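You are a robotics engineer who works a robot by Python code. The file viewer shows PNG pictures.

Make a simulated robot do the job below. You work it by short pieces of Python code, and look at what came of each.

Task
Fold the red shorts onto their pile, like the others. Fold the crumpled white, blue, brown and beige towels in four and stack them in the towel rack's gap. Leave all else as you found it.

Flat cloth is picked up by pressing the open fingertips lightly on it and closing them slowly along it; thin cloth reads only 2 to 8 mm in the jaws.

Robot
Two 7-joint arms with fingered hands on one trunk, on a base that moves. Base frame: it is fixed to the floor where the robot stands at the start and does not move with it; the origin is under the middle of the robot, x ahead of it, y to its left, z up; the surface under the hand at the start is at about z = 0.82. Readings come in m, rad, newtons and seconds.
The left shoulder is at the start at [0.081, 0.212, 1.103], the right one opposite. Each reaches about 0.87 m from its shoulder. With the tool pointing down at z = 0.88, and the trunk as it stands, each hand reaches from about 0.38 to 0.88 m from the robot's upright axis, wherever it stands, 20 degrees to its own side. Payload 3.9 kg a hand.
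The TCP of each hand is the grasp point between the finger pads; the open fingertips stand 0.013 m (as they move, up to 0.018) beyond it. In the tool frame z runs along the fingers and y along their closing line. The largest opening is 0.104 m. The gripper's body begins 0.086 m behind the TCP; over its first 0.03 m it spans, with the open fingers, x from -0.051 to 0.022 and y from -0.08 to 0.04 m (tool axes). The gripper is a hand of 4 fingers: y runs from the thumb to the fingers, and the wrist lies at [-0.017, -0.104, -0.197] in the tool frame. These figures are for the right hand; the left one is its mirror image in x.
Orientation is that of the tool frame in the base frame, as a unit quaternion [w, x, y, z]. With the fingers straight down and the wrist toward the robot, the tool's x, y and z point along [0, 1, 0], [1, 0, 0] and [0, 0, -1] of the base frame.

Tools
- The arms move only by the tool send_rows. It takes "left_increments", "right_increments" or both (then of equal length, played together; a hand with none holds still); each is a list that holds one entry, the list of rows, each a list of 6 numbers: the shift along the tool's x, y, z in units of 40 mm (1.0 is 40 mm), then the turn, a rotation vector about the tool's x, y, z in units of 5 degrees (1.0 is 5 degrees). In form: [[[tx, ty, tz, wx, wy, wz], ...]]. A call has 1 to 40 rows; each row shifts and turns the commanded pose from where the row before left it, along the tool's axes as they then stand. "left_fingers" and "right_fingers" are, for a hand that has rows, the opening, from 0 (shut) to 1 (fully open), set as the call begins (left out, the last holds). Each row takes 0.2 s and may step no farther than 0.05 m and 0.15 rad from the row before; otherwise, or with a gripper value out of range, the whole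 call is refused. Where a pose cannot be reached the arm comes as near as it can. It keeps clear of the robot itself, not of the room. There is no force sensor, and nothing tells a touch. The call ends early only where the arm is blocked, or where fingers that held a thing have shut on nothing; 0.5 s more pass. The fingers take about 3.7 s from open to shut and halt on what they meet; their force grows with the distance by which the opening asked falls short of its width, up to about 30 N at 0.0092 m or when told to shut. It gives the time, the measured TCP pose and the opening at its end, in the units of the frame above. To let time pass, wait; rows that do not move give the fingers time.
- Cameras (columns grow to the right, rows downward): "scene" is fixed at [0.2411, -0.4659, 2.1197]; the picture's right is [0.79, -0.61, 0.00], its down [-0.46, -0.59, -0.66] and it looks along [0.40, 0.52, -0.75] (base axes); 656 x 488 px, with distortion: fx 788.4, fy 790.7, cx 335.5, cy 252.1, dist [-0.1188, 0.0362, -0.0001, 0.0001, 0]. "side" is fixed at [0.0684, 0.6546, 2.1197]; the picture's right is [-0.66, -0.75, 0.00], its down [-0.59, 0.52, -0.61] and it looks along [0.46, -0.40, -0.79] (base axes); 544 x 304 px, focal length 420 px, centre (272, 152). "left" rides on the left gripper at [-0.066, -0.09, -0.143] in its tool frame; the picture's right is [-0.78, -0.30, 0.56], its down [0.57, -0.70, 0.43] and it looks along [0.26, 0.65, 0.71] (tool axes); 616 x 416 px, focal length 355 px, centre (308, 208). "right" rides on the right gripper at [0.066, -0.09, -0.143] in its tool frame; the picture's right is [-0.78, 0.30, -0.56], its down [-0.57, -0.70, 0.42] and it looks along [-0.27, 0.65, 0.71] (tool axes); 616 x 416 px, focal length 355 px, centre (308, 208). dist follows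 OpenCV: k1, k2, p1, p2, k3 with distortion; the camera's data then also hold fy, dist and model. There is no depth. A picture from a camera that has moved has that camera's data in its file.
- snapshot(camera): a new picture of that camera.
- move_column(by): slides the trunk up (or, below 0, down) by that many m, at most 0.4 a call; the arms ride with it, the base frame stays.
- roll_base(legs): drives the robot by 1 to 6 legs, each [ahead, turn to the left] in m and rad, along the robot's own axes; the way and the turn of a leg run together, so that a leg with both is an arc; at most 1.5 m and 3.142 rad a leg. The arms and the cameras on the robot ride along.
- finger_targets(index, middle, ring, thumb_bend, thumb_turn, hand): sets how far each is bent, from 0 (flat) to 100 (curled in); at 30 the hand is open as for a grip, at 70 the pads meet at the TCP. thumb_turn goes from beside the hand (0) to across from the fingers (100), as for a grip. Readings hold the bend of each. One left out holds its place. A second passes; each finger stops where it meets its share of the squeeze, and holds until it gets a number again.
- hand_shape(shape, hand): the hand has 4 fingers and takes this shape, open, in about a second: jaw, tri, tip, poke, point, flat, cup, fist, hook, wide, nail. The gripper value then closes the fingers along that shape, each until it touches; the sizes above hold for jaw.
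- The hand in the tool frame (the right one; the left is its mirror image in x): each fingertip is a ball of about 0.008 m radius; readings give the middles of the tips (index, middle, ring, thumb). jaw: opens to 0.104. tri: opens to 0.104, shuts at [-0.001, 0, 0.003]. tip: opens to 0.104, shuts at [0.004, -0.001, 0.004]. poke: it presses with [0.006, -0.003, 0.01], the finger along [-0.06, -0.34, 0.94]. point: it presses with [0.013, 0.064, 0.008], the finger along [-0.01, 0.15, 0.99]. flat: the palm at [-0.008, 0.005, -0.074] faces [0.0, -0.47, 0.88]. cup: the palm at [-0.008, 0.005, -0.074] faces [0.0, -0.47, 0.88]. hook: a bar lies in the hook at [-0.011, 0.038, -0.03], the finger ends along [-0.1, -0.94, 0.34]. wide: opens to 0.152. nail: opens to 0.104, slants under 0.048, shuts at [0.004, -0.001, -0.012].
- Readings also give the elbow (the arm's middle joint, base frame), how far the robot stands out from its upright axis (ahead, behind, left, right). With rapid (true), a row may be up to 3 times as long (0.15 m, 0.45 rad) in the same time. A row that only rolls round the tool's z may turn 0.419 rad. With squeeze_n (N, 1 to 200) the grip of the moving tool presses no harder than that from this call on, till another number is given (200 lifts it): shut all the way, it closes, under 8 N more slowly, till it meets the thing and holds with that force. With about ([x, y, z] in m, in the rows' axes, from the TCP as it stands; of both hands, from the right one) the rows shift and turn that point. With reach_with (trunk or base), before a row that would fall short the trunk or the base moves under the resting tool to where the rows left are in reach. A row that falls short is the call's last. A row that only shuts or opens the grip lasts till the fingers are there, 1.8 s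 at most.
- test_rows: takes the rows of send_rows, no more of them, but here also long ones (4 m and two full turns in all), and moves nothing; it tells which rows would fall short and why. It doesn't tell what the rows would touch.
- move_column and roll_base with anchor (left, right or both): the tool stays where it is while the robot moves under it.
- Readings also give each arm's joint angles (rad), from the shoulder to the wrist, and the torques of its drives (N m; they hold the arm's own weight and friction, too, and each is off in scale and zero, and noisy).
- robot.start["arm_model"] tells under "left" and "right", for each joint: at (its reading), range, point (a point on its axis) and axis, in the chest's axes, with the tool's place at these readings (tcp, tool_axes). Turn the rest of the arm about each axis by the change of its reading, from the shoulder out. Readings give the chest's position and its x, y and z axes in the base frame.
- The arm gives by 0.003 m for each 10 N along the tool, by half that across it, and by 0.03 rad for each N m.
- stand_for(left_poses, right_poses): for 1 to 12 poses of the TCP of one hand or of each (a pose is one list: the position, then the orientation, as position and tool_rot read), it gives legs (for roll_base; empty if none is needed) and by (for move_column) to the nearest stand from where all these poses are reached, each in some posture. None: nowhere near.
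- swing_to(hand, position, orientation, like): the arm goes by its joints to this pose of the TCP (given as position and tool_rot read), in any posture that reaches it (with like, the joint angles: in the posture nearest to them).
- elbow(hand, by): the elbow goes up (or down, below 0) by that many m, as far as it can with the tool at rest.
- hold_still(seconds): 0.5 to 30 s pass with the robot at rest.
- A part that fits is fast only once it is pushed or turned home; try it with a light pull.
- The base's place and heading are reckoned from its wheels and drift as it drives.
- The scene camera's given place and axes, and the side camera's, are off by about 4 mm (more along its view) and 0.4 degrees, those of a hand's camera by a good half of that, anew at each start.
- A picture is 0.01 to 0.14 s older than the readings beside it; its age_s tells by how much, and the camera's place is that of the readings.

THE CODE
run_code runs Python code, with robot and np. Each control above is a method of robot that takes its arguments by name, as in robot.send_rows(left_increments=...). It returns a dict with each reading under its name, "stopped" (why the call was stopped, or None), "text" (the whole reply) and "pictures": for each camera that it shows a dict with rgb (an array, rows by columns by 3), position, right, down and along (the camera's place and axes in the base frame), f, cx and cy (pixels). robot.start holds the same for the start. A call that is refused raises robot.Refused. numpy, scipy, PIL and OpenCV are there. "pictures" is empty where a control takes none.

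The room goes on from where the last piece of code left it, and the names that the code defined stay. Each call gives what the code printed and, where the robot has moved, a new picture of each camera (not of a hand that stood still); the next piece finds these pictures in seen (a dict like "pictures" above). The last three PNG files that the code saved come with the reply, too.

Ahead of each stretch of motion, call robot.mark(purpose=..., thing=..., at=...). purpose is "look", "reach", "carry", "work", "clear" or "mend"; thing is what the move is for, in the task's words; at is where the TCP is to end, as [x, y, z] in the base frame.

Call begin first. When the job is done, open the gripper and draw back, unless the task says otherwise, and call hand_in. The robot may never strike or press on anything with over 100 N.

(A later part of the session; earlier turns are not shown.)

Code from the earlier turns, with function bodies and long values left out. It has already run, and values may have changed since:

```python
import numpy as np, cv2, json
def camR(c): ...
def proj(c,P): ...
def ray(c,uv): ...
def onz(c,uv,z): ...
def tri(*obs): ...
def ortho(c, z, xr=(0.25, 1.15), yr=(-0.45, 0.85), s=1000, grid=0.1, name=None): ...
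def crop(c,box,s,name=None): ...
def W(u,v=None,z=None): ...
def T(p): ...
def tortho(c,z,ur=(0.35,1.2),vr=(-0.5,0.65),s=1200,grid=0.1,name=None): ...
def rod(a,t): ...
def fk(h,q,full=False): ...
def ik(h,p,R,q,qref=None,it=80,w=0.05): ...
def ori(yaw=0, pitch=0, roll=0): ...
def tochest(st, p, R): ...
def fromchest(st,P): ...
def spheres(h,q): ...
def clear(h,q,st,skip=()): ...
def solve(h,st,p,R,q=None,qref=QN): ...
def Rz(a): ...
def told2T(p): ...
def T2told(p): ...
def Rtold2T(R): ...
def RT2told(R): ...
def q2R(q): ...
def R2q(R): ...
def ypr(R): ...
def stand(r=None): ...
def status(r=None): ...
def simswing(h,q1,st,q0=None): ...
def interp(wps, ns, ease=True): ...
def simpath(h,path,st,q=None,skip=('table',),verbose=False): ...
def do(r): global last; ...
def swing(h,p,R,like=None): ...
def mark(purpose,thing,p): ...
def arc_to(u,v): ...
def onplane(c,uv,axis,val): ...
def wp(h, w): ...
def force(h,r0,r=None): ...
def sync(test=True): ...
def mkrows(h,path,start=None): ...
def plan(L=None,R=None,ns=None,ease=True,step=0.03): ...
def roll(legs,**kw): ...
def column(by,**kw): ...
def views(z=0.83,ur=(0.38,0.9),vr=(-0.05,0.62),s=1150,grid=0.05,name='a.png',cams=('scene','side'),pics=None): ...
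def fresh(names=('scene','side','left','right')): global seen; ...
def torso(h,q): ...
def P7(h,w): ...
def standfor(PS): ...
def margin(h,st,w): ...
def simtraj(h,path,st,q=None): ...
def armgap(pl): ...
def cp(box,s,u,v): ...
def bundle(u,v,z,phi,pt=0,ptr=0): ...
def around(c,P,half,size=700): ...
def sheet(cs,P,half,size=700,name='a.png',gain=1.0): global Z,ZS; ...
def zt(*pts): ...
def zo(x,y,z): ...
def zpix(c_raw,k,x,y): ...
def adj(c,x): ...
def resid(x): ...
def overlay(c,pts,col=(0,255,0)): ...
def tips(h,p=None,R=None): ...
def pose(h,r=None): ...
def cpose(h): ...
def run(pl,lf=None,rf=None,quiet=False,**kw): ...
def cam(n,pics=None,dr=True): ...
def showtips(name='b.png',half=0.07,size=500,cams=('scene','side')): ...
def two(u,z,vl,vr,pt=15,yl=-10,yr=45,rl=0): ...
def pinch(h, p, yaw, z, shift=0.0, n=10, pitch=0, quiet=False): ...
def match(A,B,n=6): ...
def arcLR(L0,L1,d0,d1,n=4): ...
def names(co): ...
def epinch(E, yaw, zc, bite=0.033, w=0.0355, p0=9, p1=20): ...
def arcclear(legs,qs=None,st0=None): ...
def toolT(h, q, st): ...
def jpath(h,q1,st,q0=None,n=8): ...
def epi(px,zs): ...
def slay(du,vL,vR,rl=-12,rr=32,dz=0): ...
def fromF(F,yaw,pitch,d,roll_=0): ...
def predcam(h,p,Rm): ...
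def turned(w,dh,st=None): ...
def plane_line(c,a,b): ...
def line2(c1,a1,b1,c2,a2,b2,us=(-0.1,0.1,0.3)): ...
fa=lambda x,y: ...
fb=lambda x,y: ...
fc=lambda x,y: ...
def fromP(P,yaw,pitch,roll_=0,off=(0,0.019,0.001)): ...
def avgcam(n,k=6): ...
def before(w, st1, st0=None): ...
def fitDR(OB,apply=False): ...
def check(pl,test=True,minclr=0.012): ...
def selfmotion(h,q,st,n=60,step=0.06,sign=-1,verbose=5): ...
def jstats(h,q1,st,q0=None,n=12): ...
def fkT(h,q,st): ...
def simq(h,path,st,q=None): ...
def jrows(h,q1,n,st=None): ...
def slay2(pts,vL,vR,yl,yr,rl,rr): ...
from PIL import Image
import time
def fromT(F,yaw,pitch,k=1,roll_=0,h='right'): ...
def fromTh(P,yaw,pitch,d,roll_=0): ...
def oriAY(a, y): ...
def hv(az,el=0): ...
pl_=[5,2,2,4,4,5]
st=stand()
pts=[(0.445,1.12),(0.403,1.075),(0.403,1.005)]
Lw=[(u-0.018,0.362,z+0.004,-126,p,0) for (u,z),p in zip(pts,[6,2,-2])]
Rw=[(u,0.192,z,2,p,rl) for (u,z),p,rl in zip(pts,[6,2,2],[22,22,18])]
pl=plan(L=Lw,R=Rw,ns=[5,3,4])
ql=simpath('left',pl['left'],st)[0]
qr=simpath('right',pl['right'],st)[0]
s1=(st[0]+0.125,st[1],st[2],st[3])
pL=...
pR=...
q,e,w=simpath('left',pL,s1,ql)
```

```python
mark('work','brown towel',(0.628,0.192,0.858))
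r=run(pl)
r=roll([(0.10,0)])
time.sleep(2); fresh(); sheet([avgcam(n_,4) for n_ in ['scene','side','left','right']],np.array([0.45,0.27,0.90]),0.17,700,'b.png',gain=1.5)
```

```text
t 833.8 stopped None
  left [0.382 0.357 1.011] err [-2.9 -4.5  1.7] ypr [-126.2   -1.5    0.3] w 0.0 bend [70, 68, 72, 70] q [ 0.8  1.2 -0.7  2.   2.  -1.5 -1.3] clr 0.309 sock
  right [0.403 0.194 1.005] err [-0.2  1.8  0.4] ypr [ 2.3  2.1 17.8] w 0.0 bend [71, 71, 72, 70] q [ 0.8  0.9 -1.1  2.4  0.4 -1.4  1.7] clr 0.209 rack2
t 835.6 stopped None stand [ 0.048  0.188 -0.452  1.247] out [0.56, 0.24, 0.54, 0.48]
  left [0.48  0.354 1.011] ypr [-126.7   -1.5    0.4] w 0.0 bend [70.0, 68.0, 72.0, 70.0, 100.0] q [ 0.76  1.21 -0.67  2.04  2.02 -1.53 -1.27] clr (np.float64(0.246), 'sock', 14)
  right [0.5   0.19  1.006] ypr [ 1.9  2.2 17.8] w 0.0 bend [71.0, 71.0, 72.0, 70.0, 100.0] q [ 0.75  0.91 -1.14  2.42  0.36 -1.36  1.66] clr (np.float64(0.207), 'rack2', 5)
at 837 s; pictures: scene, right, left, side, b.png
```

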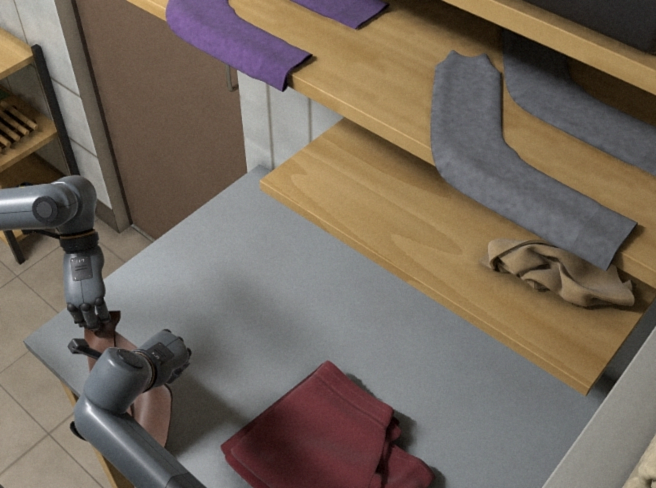

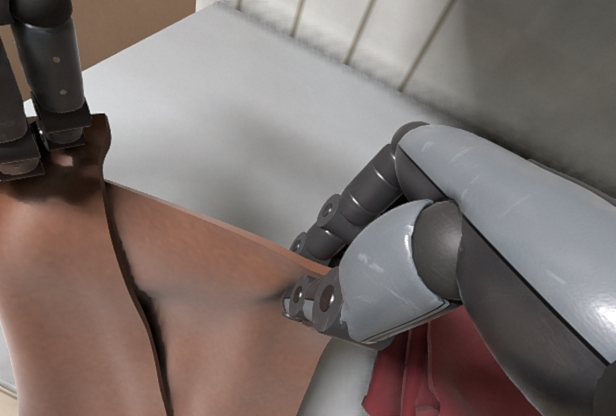

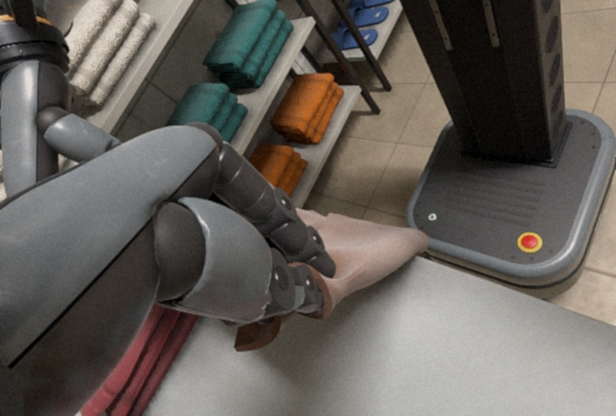

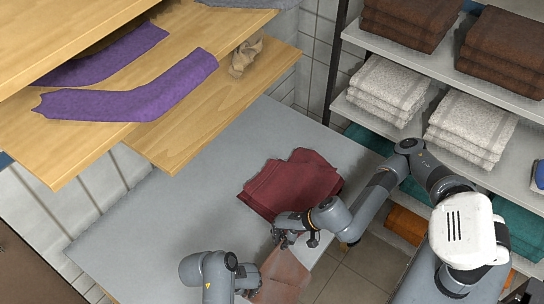

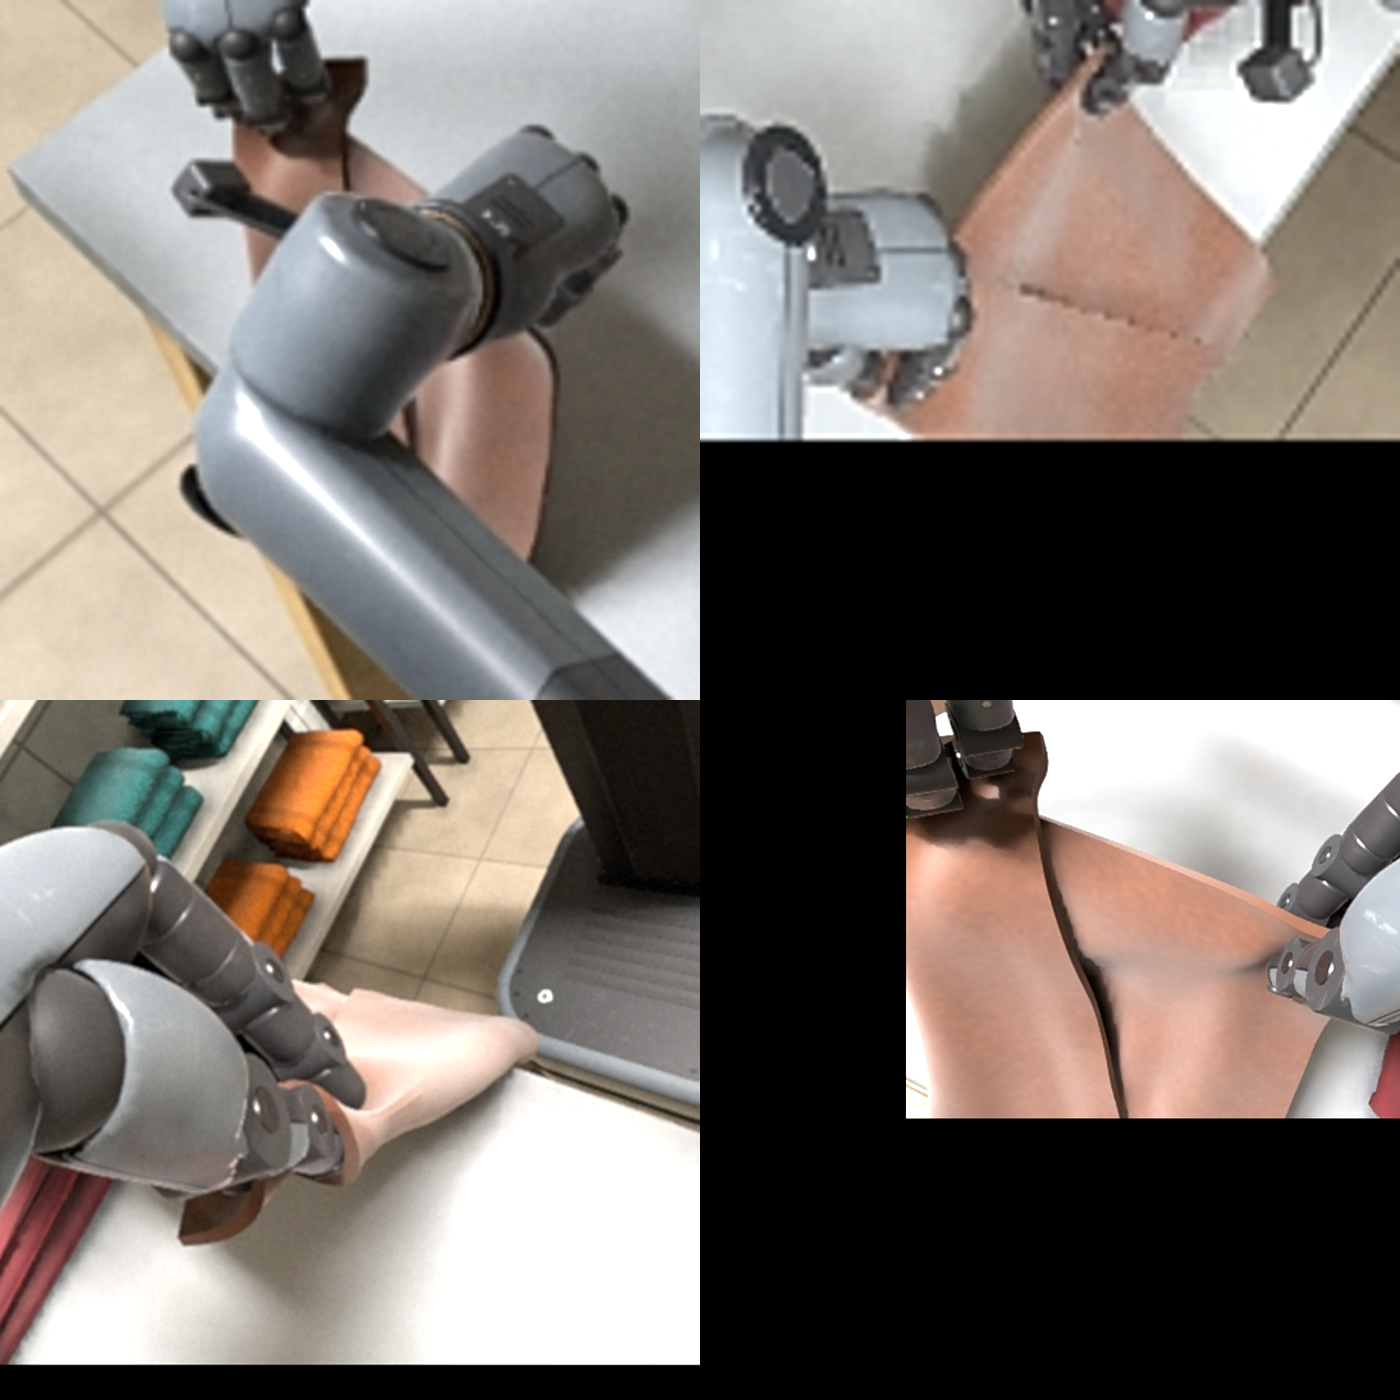

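```python
Lw=[(0.585,0.352,0.965,-128,-6,0),(0.65,0.345,0.885,-130,-10,0)]
Rw=[(0.575,0.188,0.950,2,-3,14),(0.626,0.184,0.858,4,-7,10)]
pl=plan(L=Lw,R=Rw,ns=[6,7])
if check(pl):
    r=run(pl)
    time.sleep(2); fresh(); sheet([avgcam(n_,4) for n_ in ['scene','side','left','right']],np.array([0.52,0.26,0.84]),0.18,700,'b.png',gain=1.4)
    views(z=0.826,ur=(0.33,0.72),vr=(0.08,0.45),s=1500,grid=0.05,cams=('scene','side','left'))
```

```text
left 13 rows; max step 0.022 0.016 [ 1.02  0.66 -0.96  1.17  1.66 -1.55 -1.66] err 0.0 clr 0.122 ('low', 13, 12)
right 13 rows; max step 0.019 0.022 [ 0.87  0.65 -1.26  1.7   0.57 -1.06  1.36] err 0.0001 clr 0.209 ('rack2', 5, 0)
arm gap 0.072 12 [19, 20]
every row is in reach
t 839.6 stopped None
  left [0.648 0.343 0.886] err [-1.6 -2.5  0.6] ypr [-130.3   -9.6    0.1] w 0.0 bend [70, 68, 71, 70] q [ 1.   0.6 -0.9  1.1  1.6 -1.6 -1.7] clr 0.116 low
  right [0.626 0.185 0.86 ] err [-0.1  1.   1.8] ypr [ 3.8 -6.9  9.9] w 0.0 bend [71, 71, 72, 70] q [ 0.9  0.7 -1.3  1.7  0.6 -1.1  1.4] clr 0.221 low
at 840 s; pictures: scene, right, left, side, b.png, a.png
```

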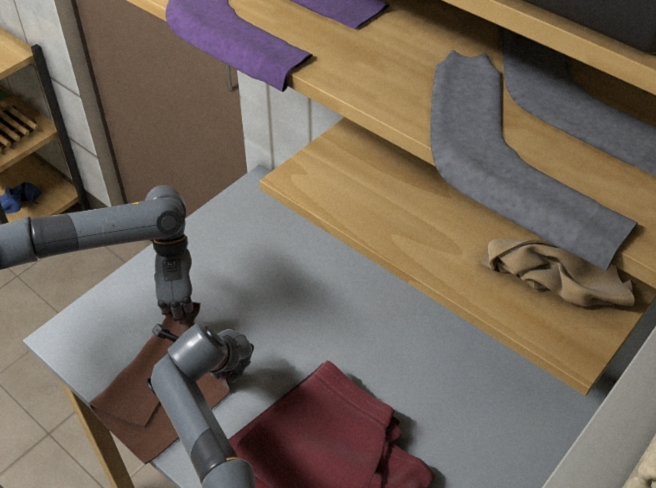

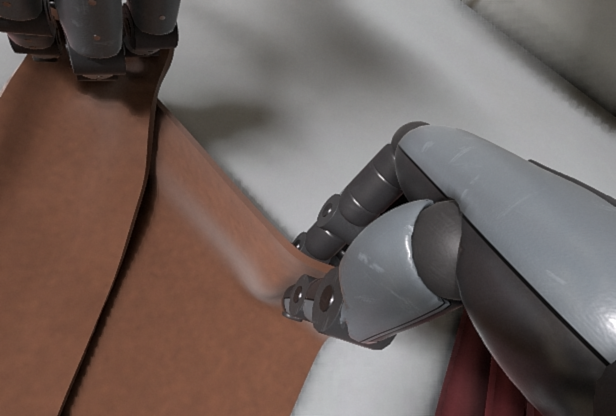

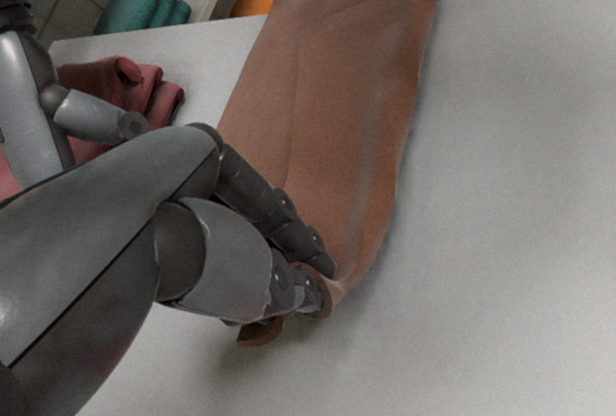

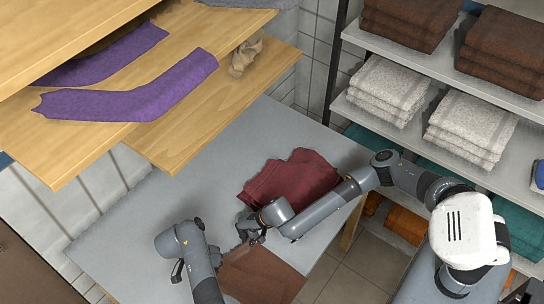

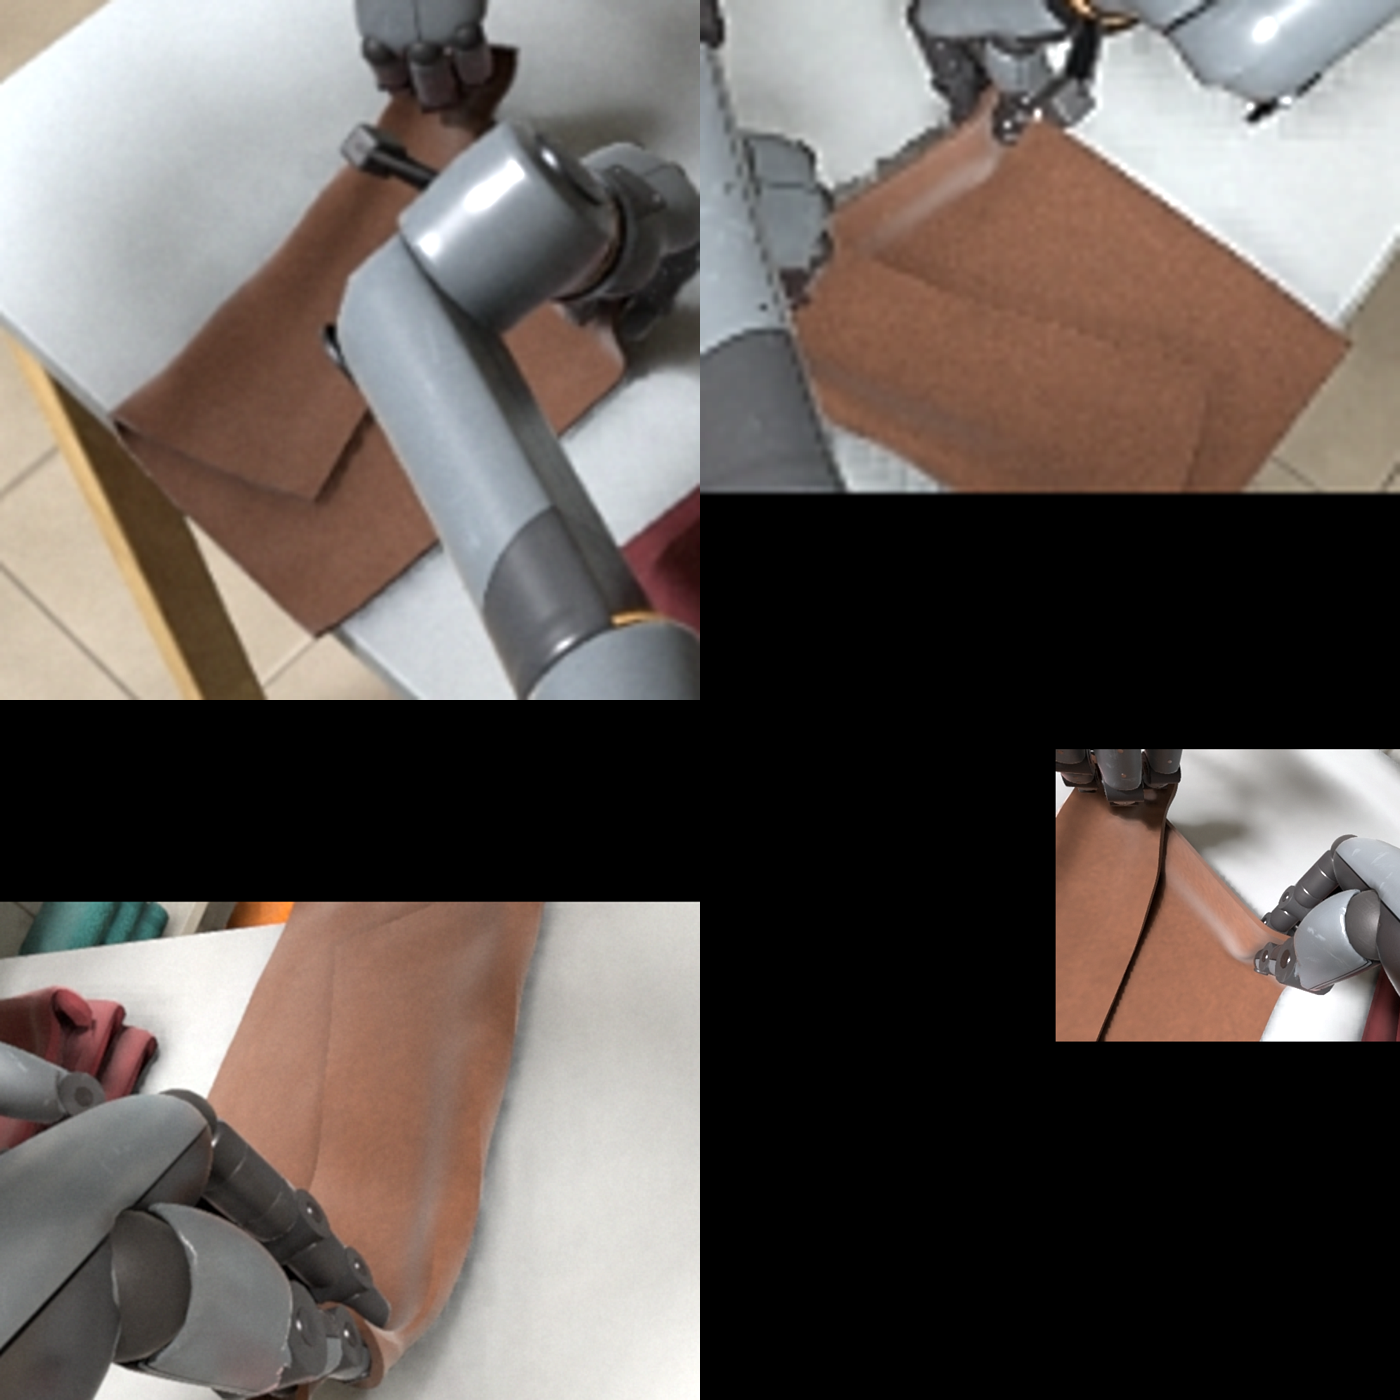

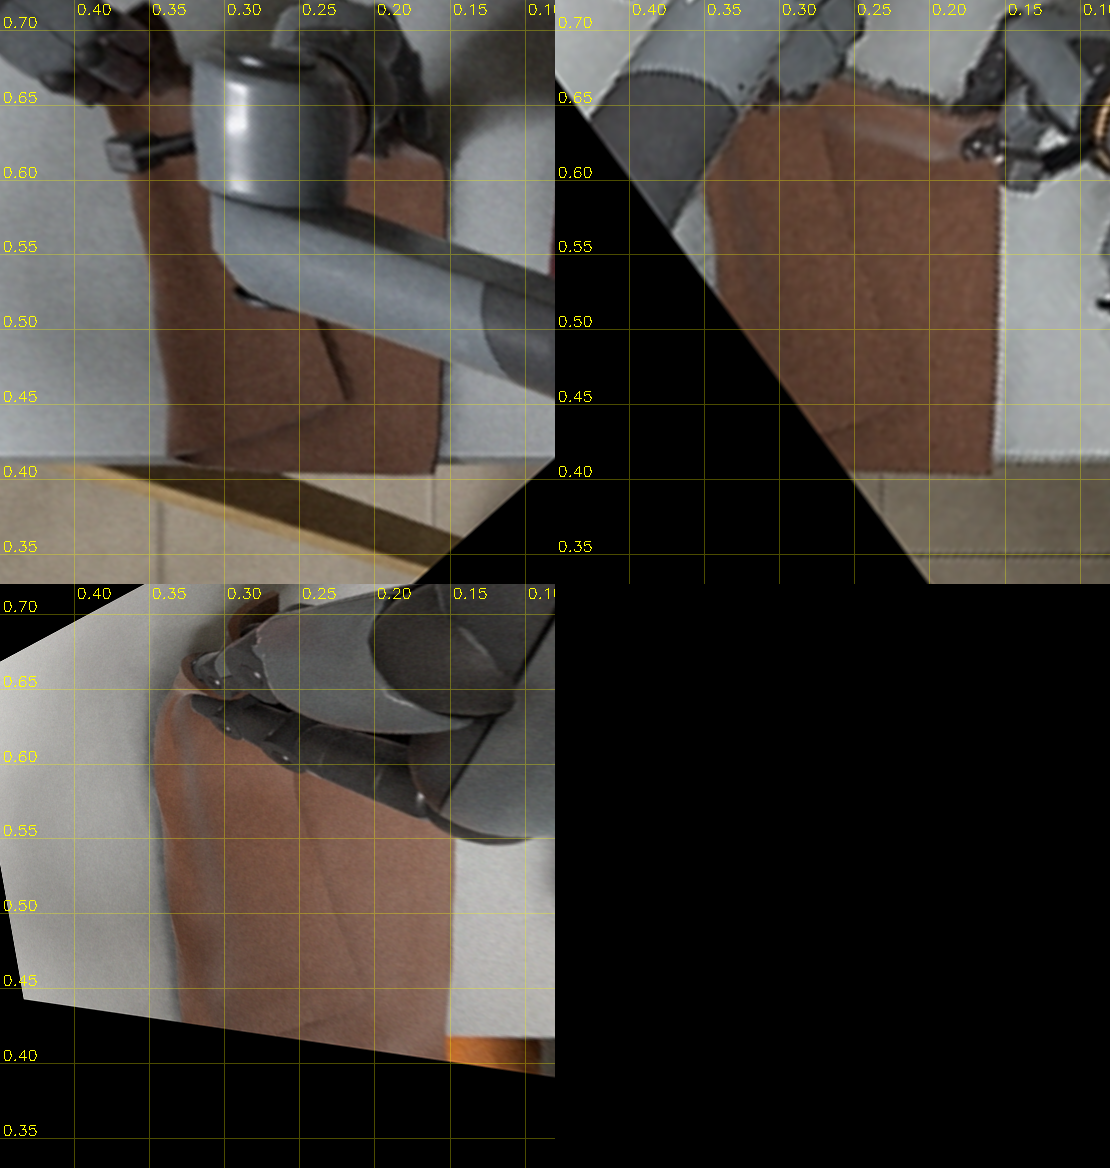

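```python
Rw=[(0.631,0.184,0.858,4,-7,10),(0.648,0.183,0.864,4,-7,10),(0.655,0.172,0.905,4,-3,10),(0.50,0.10,0.96,8,8,8)]
pl=plan(R=Rw,ns=[2,5,3,8])
if check(pl):
    mark('clear','brown towel',Rw[-1][:3])
    r=run(pl,rf=0.35)
    time.sleep(1.5); fresh(); sheet([avgcam(n_,4) for n_ in ['scene','side','left','right']],np.array([0.55,0.24,0.84]),0.18,700,'b.png',gain=1.4)
    views(z=0.826,ur=(0.36,0.74),vr=(0.08,0.42),s=1700,grid=0.05,cams=('scene','side'))
```

```text
right 18 rows; max step 0.030 0.032 [ 0.59  1.2  -1.19  2.47  0.15 -1.13  1.52] err 0.0001 clr 0.142 ('rack2', 5, 17)
arm gap 0.076 0 [19, 20]
every row is in reach
t 843.7 stopped None
  right [0.499 0.101 0.961] err [-0.7  0.5  1.1] ypr [7.7 7.7 8.3] w 0.0371 bend [56, 56, 56, 55] q [ 0.6  1.2 -1.2  2.5  0.2 -1.1  1.5] clr 0.142 rack2
at 844 s; pictures: scene, right, side, b.png, a.png
```

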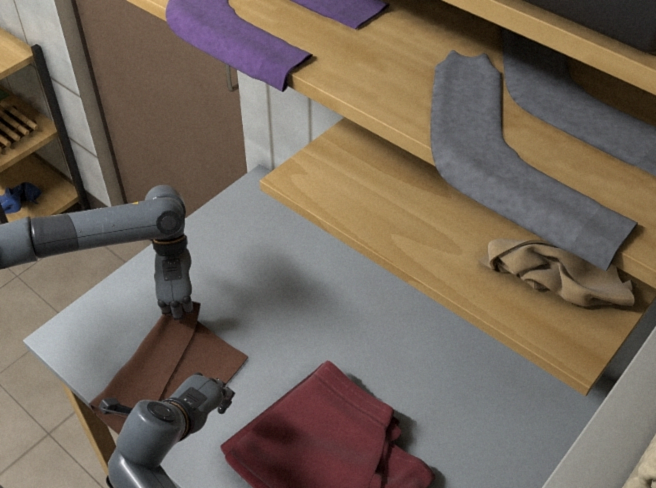

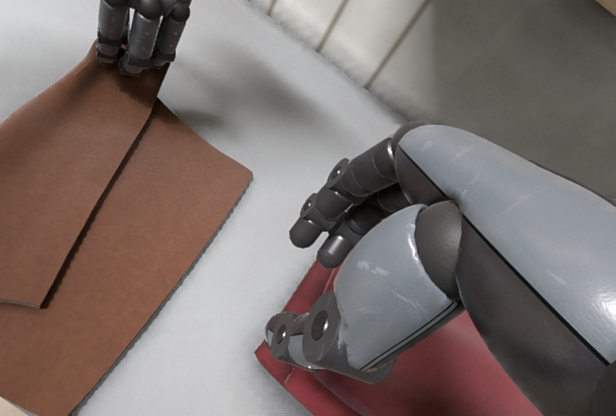

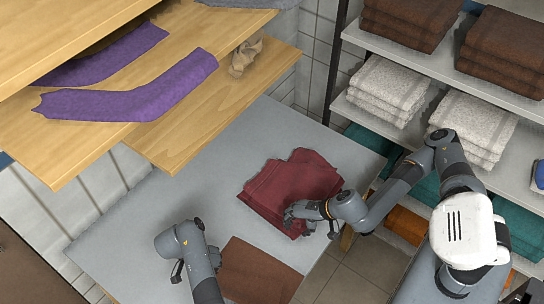

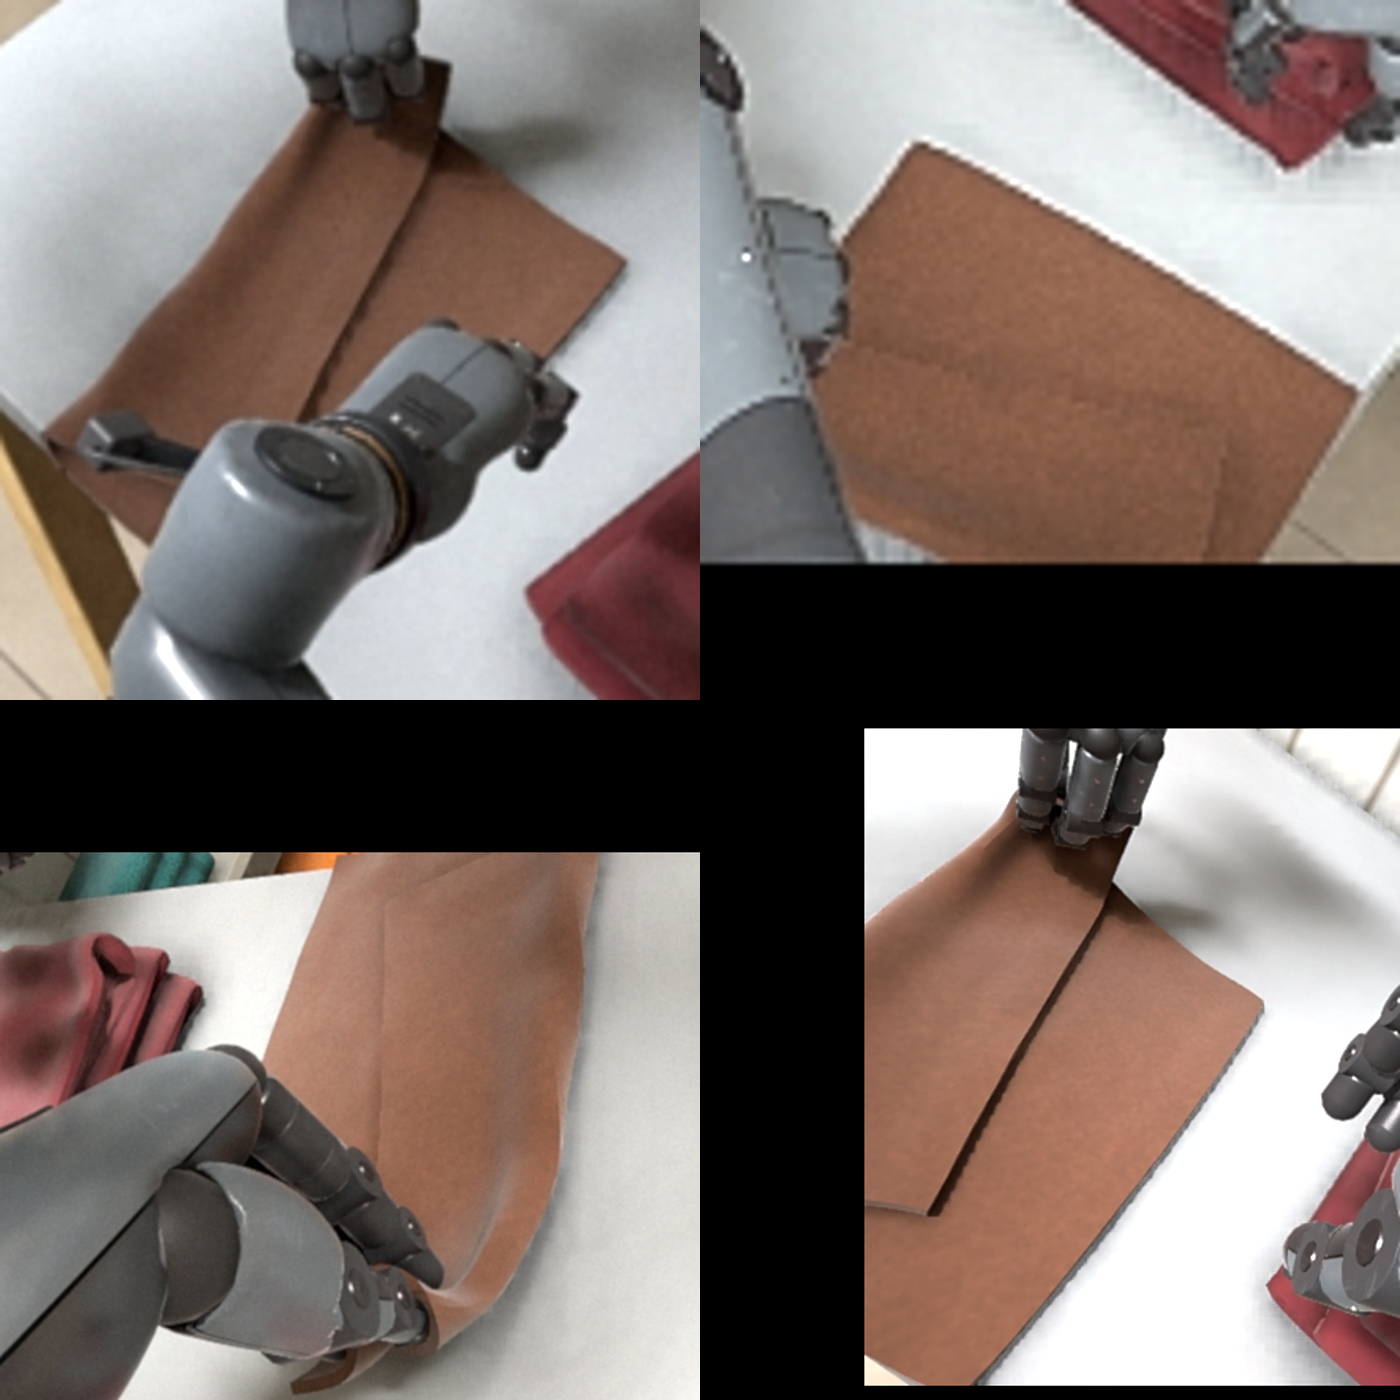

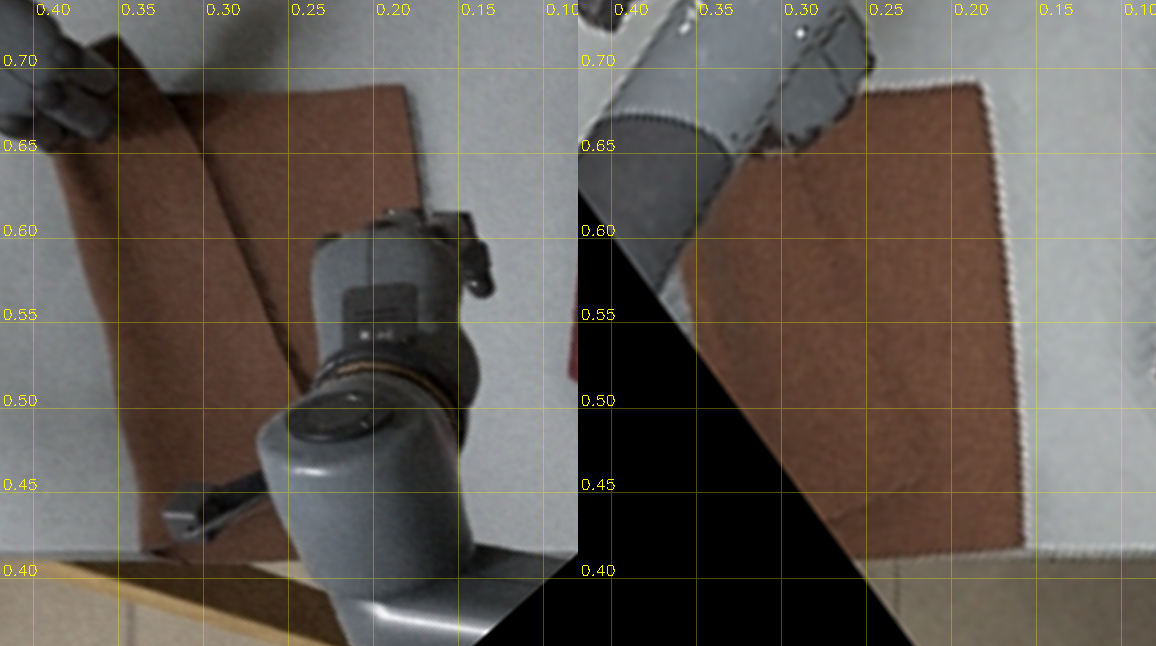

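```python
Lw=[(0.648,0.315,0.915,-140,-10,0),(0.655,0.262,0.918,-155,-10,0),(0.657,0.232,0.885,-165,-10,0)]
pl=plan(L=Lw,ns=[4,4,4])
if check(pl):
    mark('work','brown towel',Lw[-1][:3])
    r=run(pl)
    time.sleep(2); fresh(); sheet([avgcam(n_,4) for n_ in ['scene','side','left','right']],np.array([0.55,0.24,0.84]),0.18,700,'b.png',gain=1.4)
    views(z=0.828,ur=(0.36,0.74),vr=(0.08,0.42),s=1700,grid=0.05,cams=('scene','side','left','right'))
```

```text
left 12 rows; max step 0.015 0.070 [ 1.25  0.22 -1.08  0.71  1.59 -1.73 -2.18] err 0.0002 clr 0.042 ('low', 15, 8)
arm gap 0.112 9 [19, 20]
every row is in reach
t 846.7 stopped None
  left [0.657 0.233 0.885] err [-0.   0.5 -0.3] ypr [-164.8   -9.9    0.1] w 0.0 bend [70, 68, 72, 70] q [ 1.3  0.2 -1.1  0.6  1.6 -1.7 -2.3] clr 0.041 low
at 847 s; pictures: scene, left, side, b.png, a.png
```

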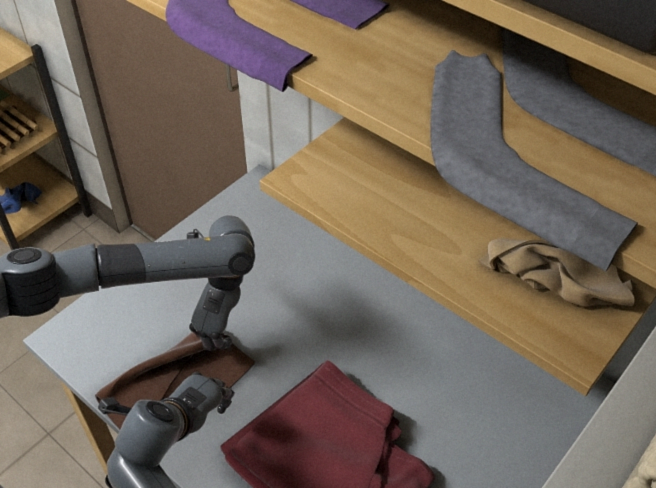

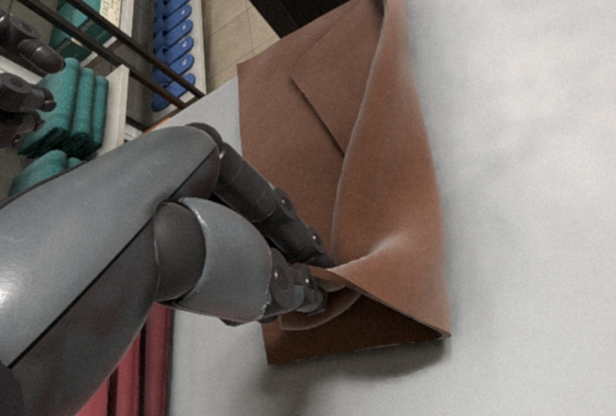

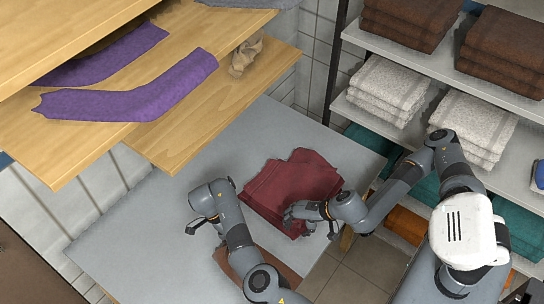

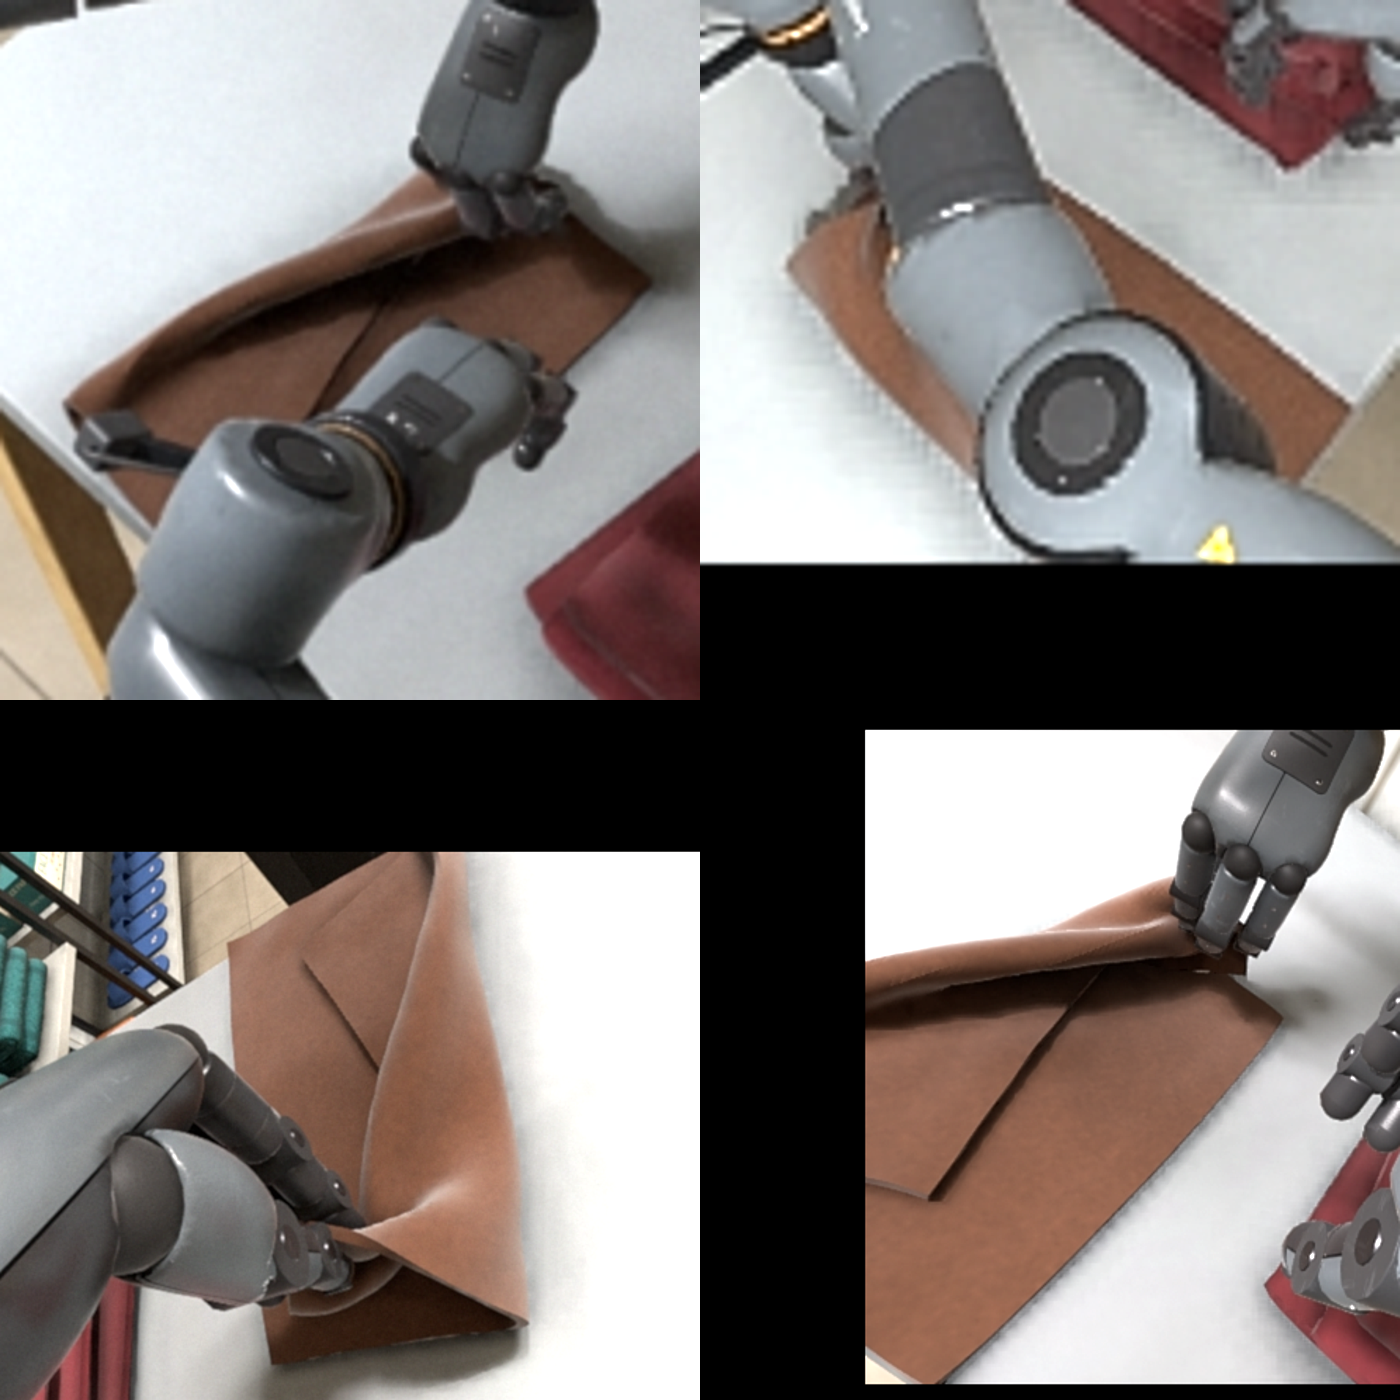

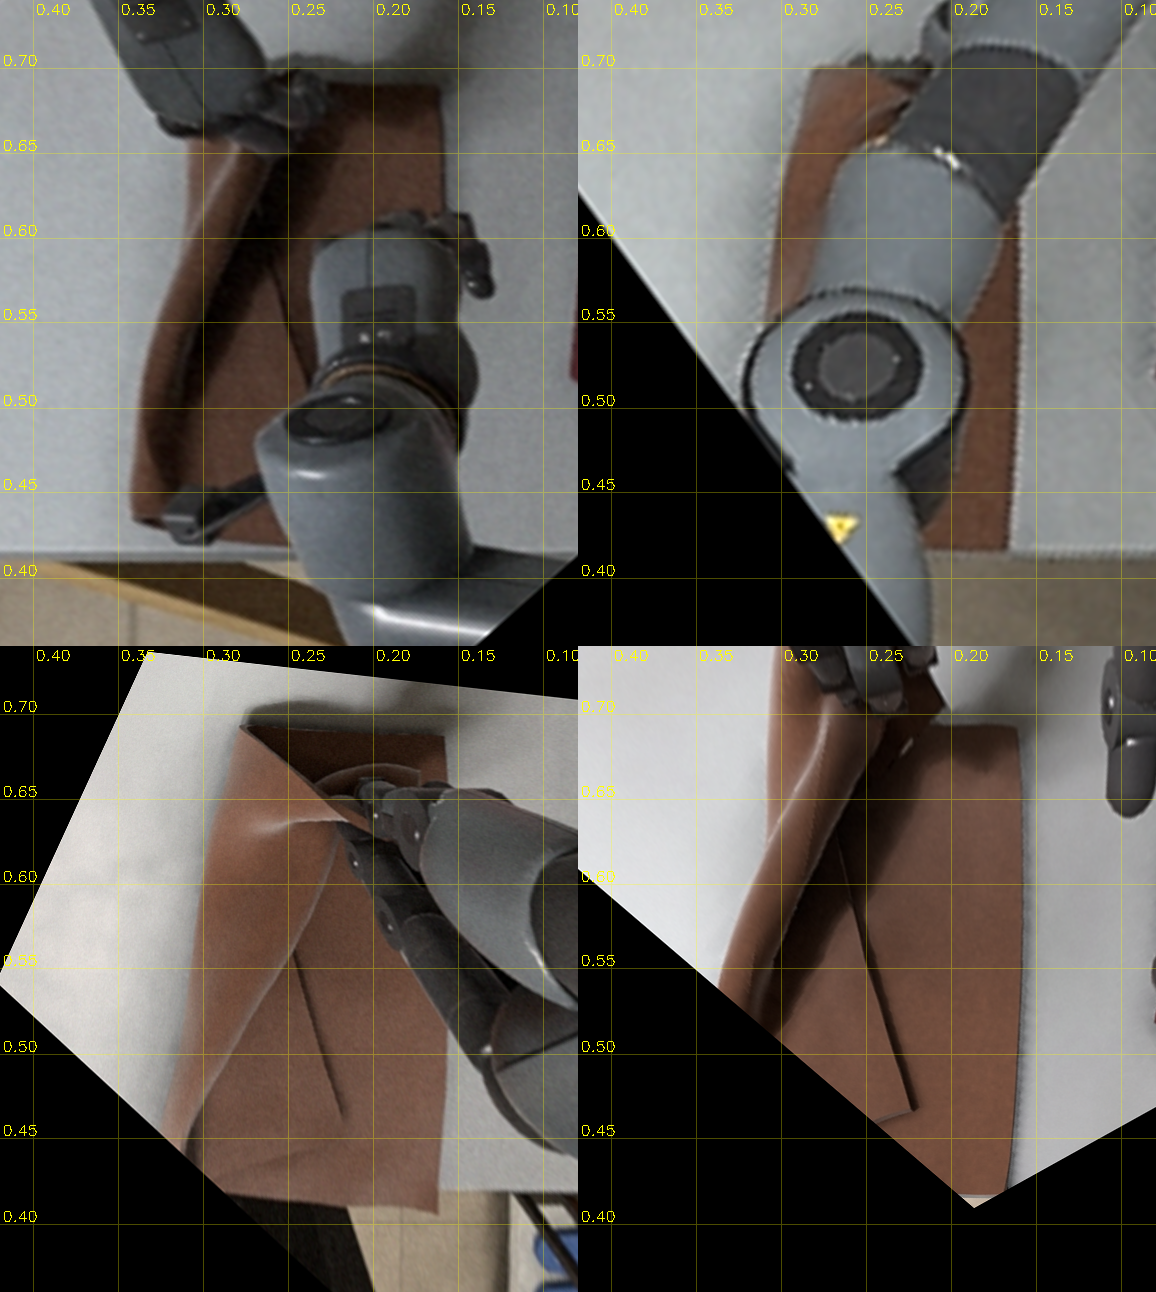

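```python
import inspect
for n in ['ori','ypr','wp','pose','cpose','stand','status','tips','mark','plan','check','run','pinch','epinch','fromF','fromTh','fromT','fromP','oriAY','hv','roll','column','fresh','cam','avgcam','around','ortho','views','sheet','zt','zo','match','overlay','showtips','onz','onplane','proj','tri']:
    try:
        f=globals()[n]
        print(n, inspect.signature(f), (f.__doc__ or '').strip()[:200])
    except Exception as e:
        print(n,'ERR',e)
status()
```

```text
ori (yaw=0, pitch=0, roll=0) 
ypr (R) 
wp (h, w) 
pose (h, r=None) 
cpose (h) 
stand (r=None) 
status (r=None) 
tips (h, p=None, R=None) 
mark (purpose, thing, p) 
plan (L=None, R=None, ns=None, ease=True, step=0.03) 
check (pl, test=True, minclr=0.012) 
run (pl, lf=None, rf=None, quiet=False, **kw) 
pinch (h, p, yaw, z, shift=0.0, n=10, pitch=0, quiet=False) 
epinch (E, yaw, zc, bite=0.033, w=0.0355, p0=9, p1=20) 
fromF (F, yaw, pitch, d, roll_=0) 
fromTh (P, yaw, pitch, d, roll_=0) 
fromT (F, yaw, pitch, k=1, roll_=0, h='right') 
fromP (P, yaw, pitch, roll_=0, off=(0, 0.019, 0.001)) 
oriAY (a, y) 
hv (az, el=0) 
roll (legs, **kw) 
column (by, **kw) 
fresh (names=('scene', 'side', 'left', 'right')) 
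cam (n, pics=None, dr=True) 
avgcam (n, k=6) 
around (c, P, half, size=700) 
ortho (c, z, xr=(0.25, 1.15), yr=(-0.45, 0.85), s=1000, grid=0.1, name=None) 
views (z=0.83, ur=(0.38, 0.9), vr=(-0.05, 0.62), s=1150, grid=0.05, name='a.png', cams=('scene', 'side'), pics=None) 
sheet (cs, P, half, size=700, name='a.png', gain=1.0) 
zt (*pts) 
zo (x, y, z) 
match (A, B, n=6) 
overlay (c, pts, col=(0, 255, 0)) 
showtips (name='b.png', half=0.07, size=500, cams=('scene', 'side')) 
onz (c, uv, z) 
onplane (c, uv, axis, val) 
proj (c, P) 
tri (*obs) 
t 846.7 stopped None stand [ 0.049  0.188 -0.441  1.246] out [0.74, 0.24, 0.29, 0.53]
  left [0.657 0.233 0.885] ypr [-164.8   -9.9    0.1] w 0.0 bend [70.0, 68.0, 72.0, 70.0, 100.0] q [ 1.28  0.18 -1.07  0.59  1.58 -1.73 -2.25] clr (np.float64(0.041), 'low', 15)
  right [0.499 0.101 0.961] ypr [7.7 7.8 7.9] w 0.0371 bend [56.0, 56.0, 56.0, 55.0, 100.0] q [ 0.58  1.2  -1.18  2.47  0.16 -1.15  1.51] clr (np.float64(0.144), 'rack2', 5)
at 847 s; pictures: none, as the robot has not moved
```

```python
P=fresh()
print(type(P))
views(z=0.835,ur=(0.36,0.80),vr=(0.02,0.46),s=1500,name='a.png')
```

```text
<class 'NoneType'>
at 847 s; pictures: a.png
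```

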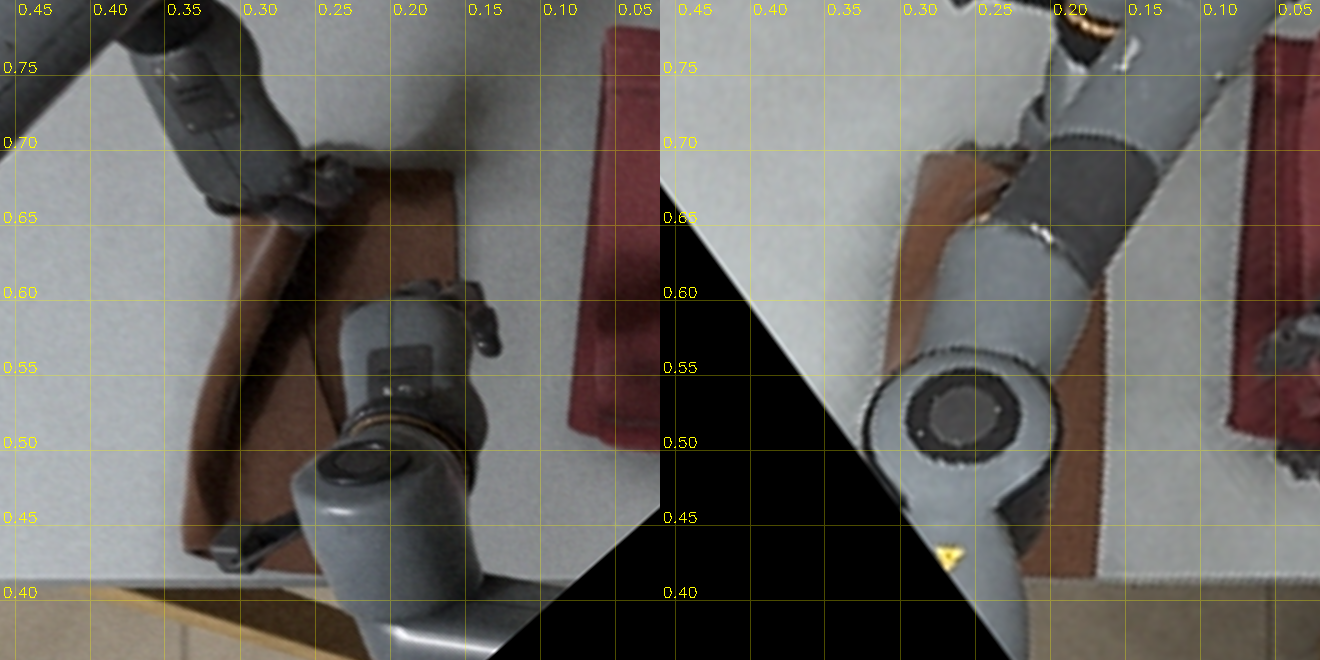

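```python
cl=avgcam('left');cr=avgcam('right')
im=np.vstack([np.array(Image.fromarray(c['rgb']).resize((1232,832),Image.BICUBIC)) for c in (cl,cr)])
Image.fromarray(np.clip(im*1.3,0,255).astype(np.uint8)).save('a.png')
im=np.array(Image.fromarray(cam('scene')['rgb']).resize((1312,976),Image.BICUBIC)); Image.fromarray(im).save('b.png')
```

```text
at 847 s; pictures: a.png, b.png
```

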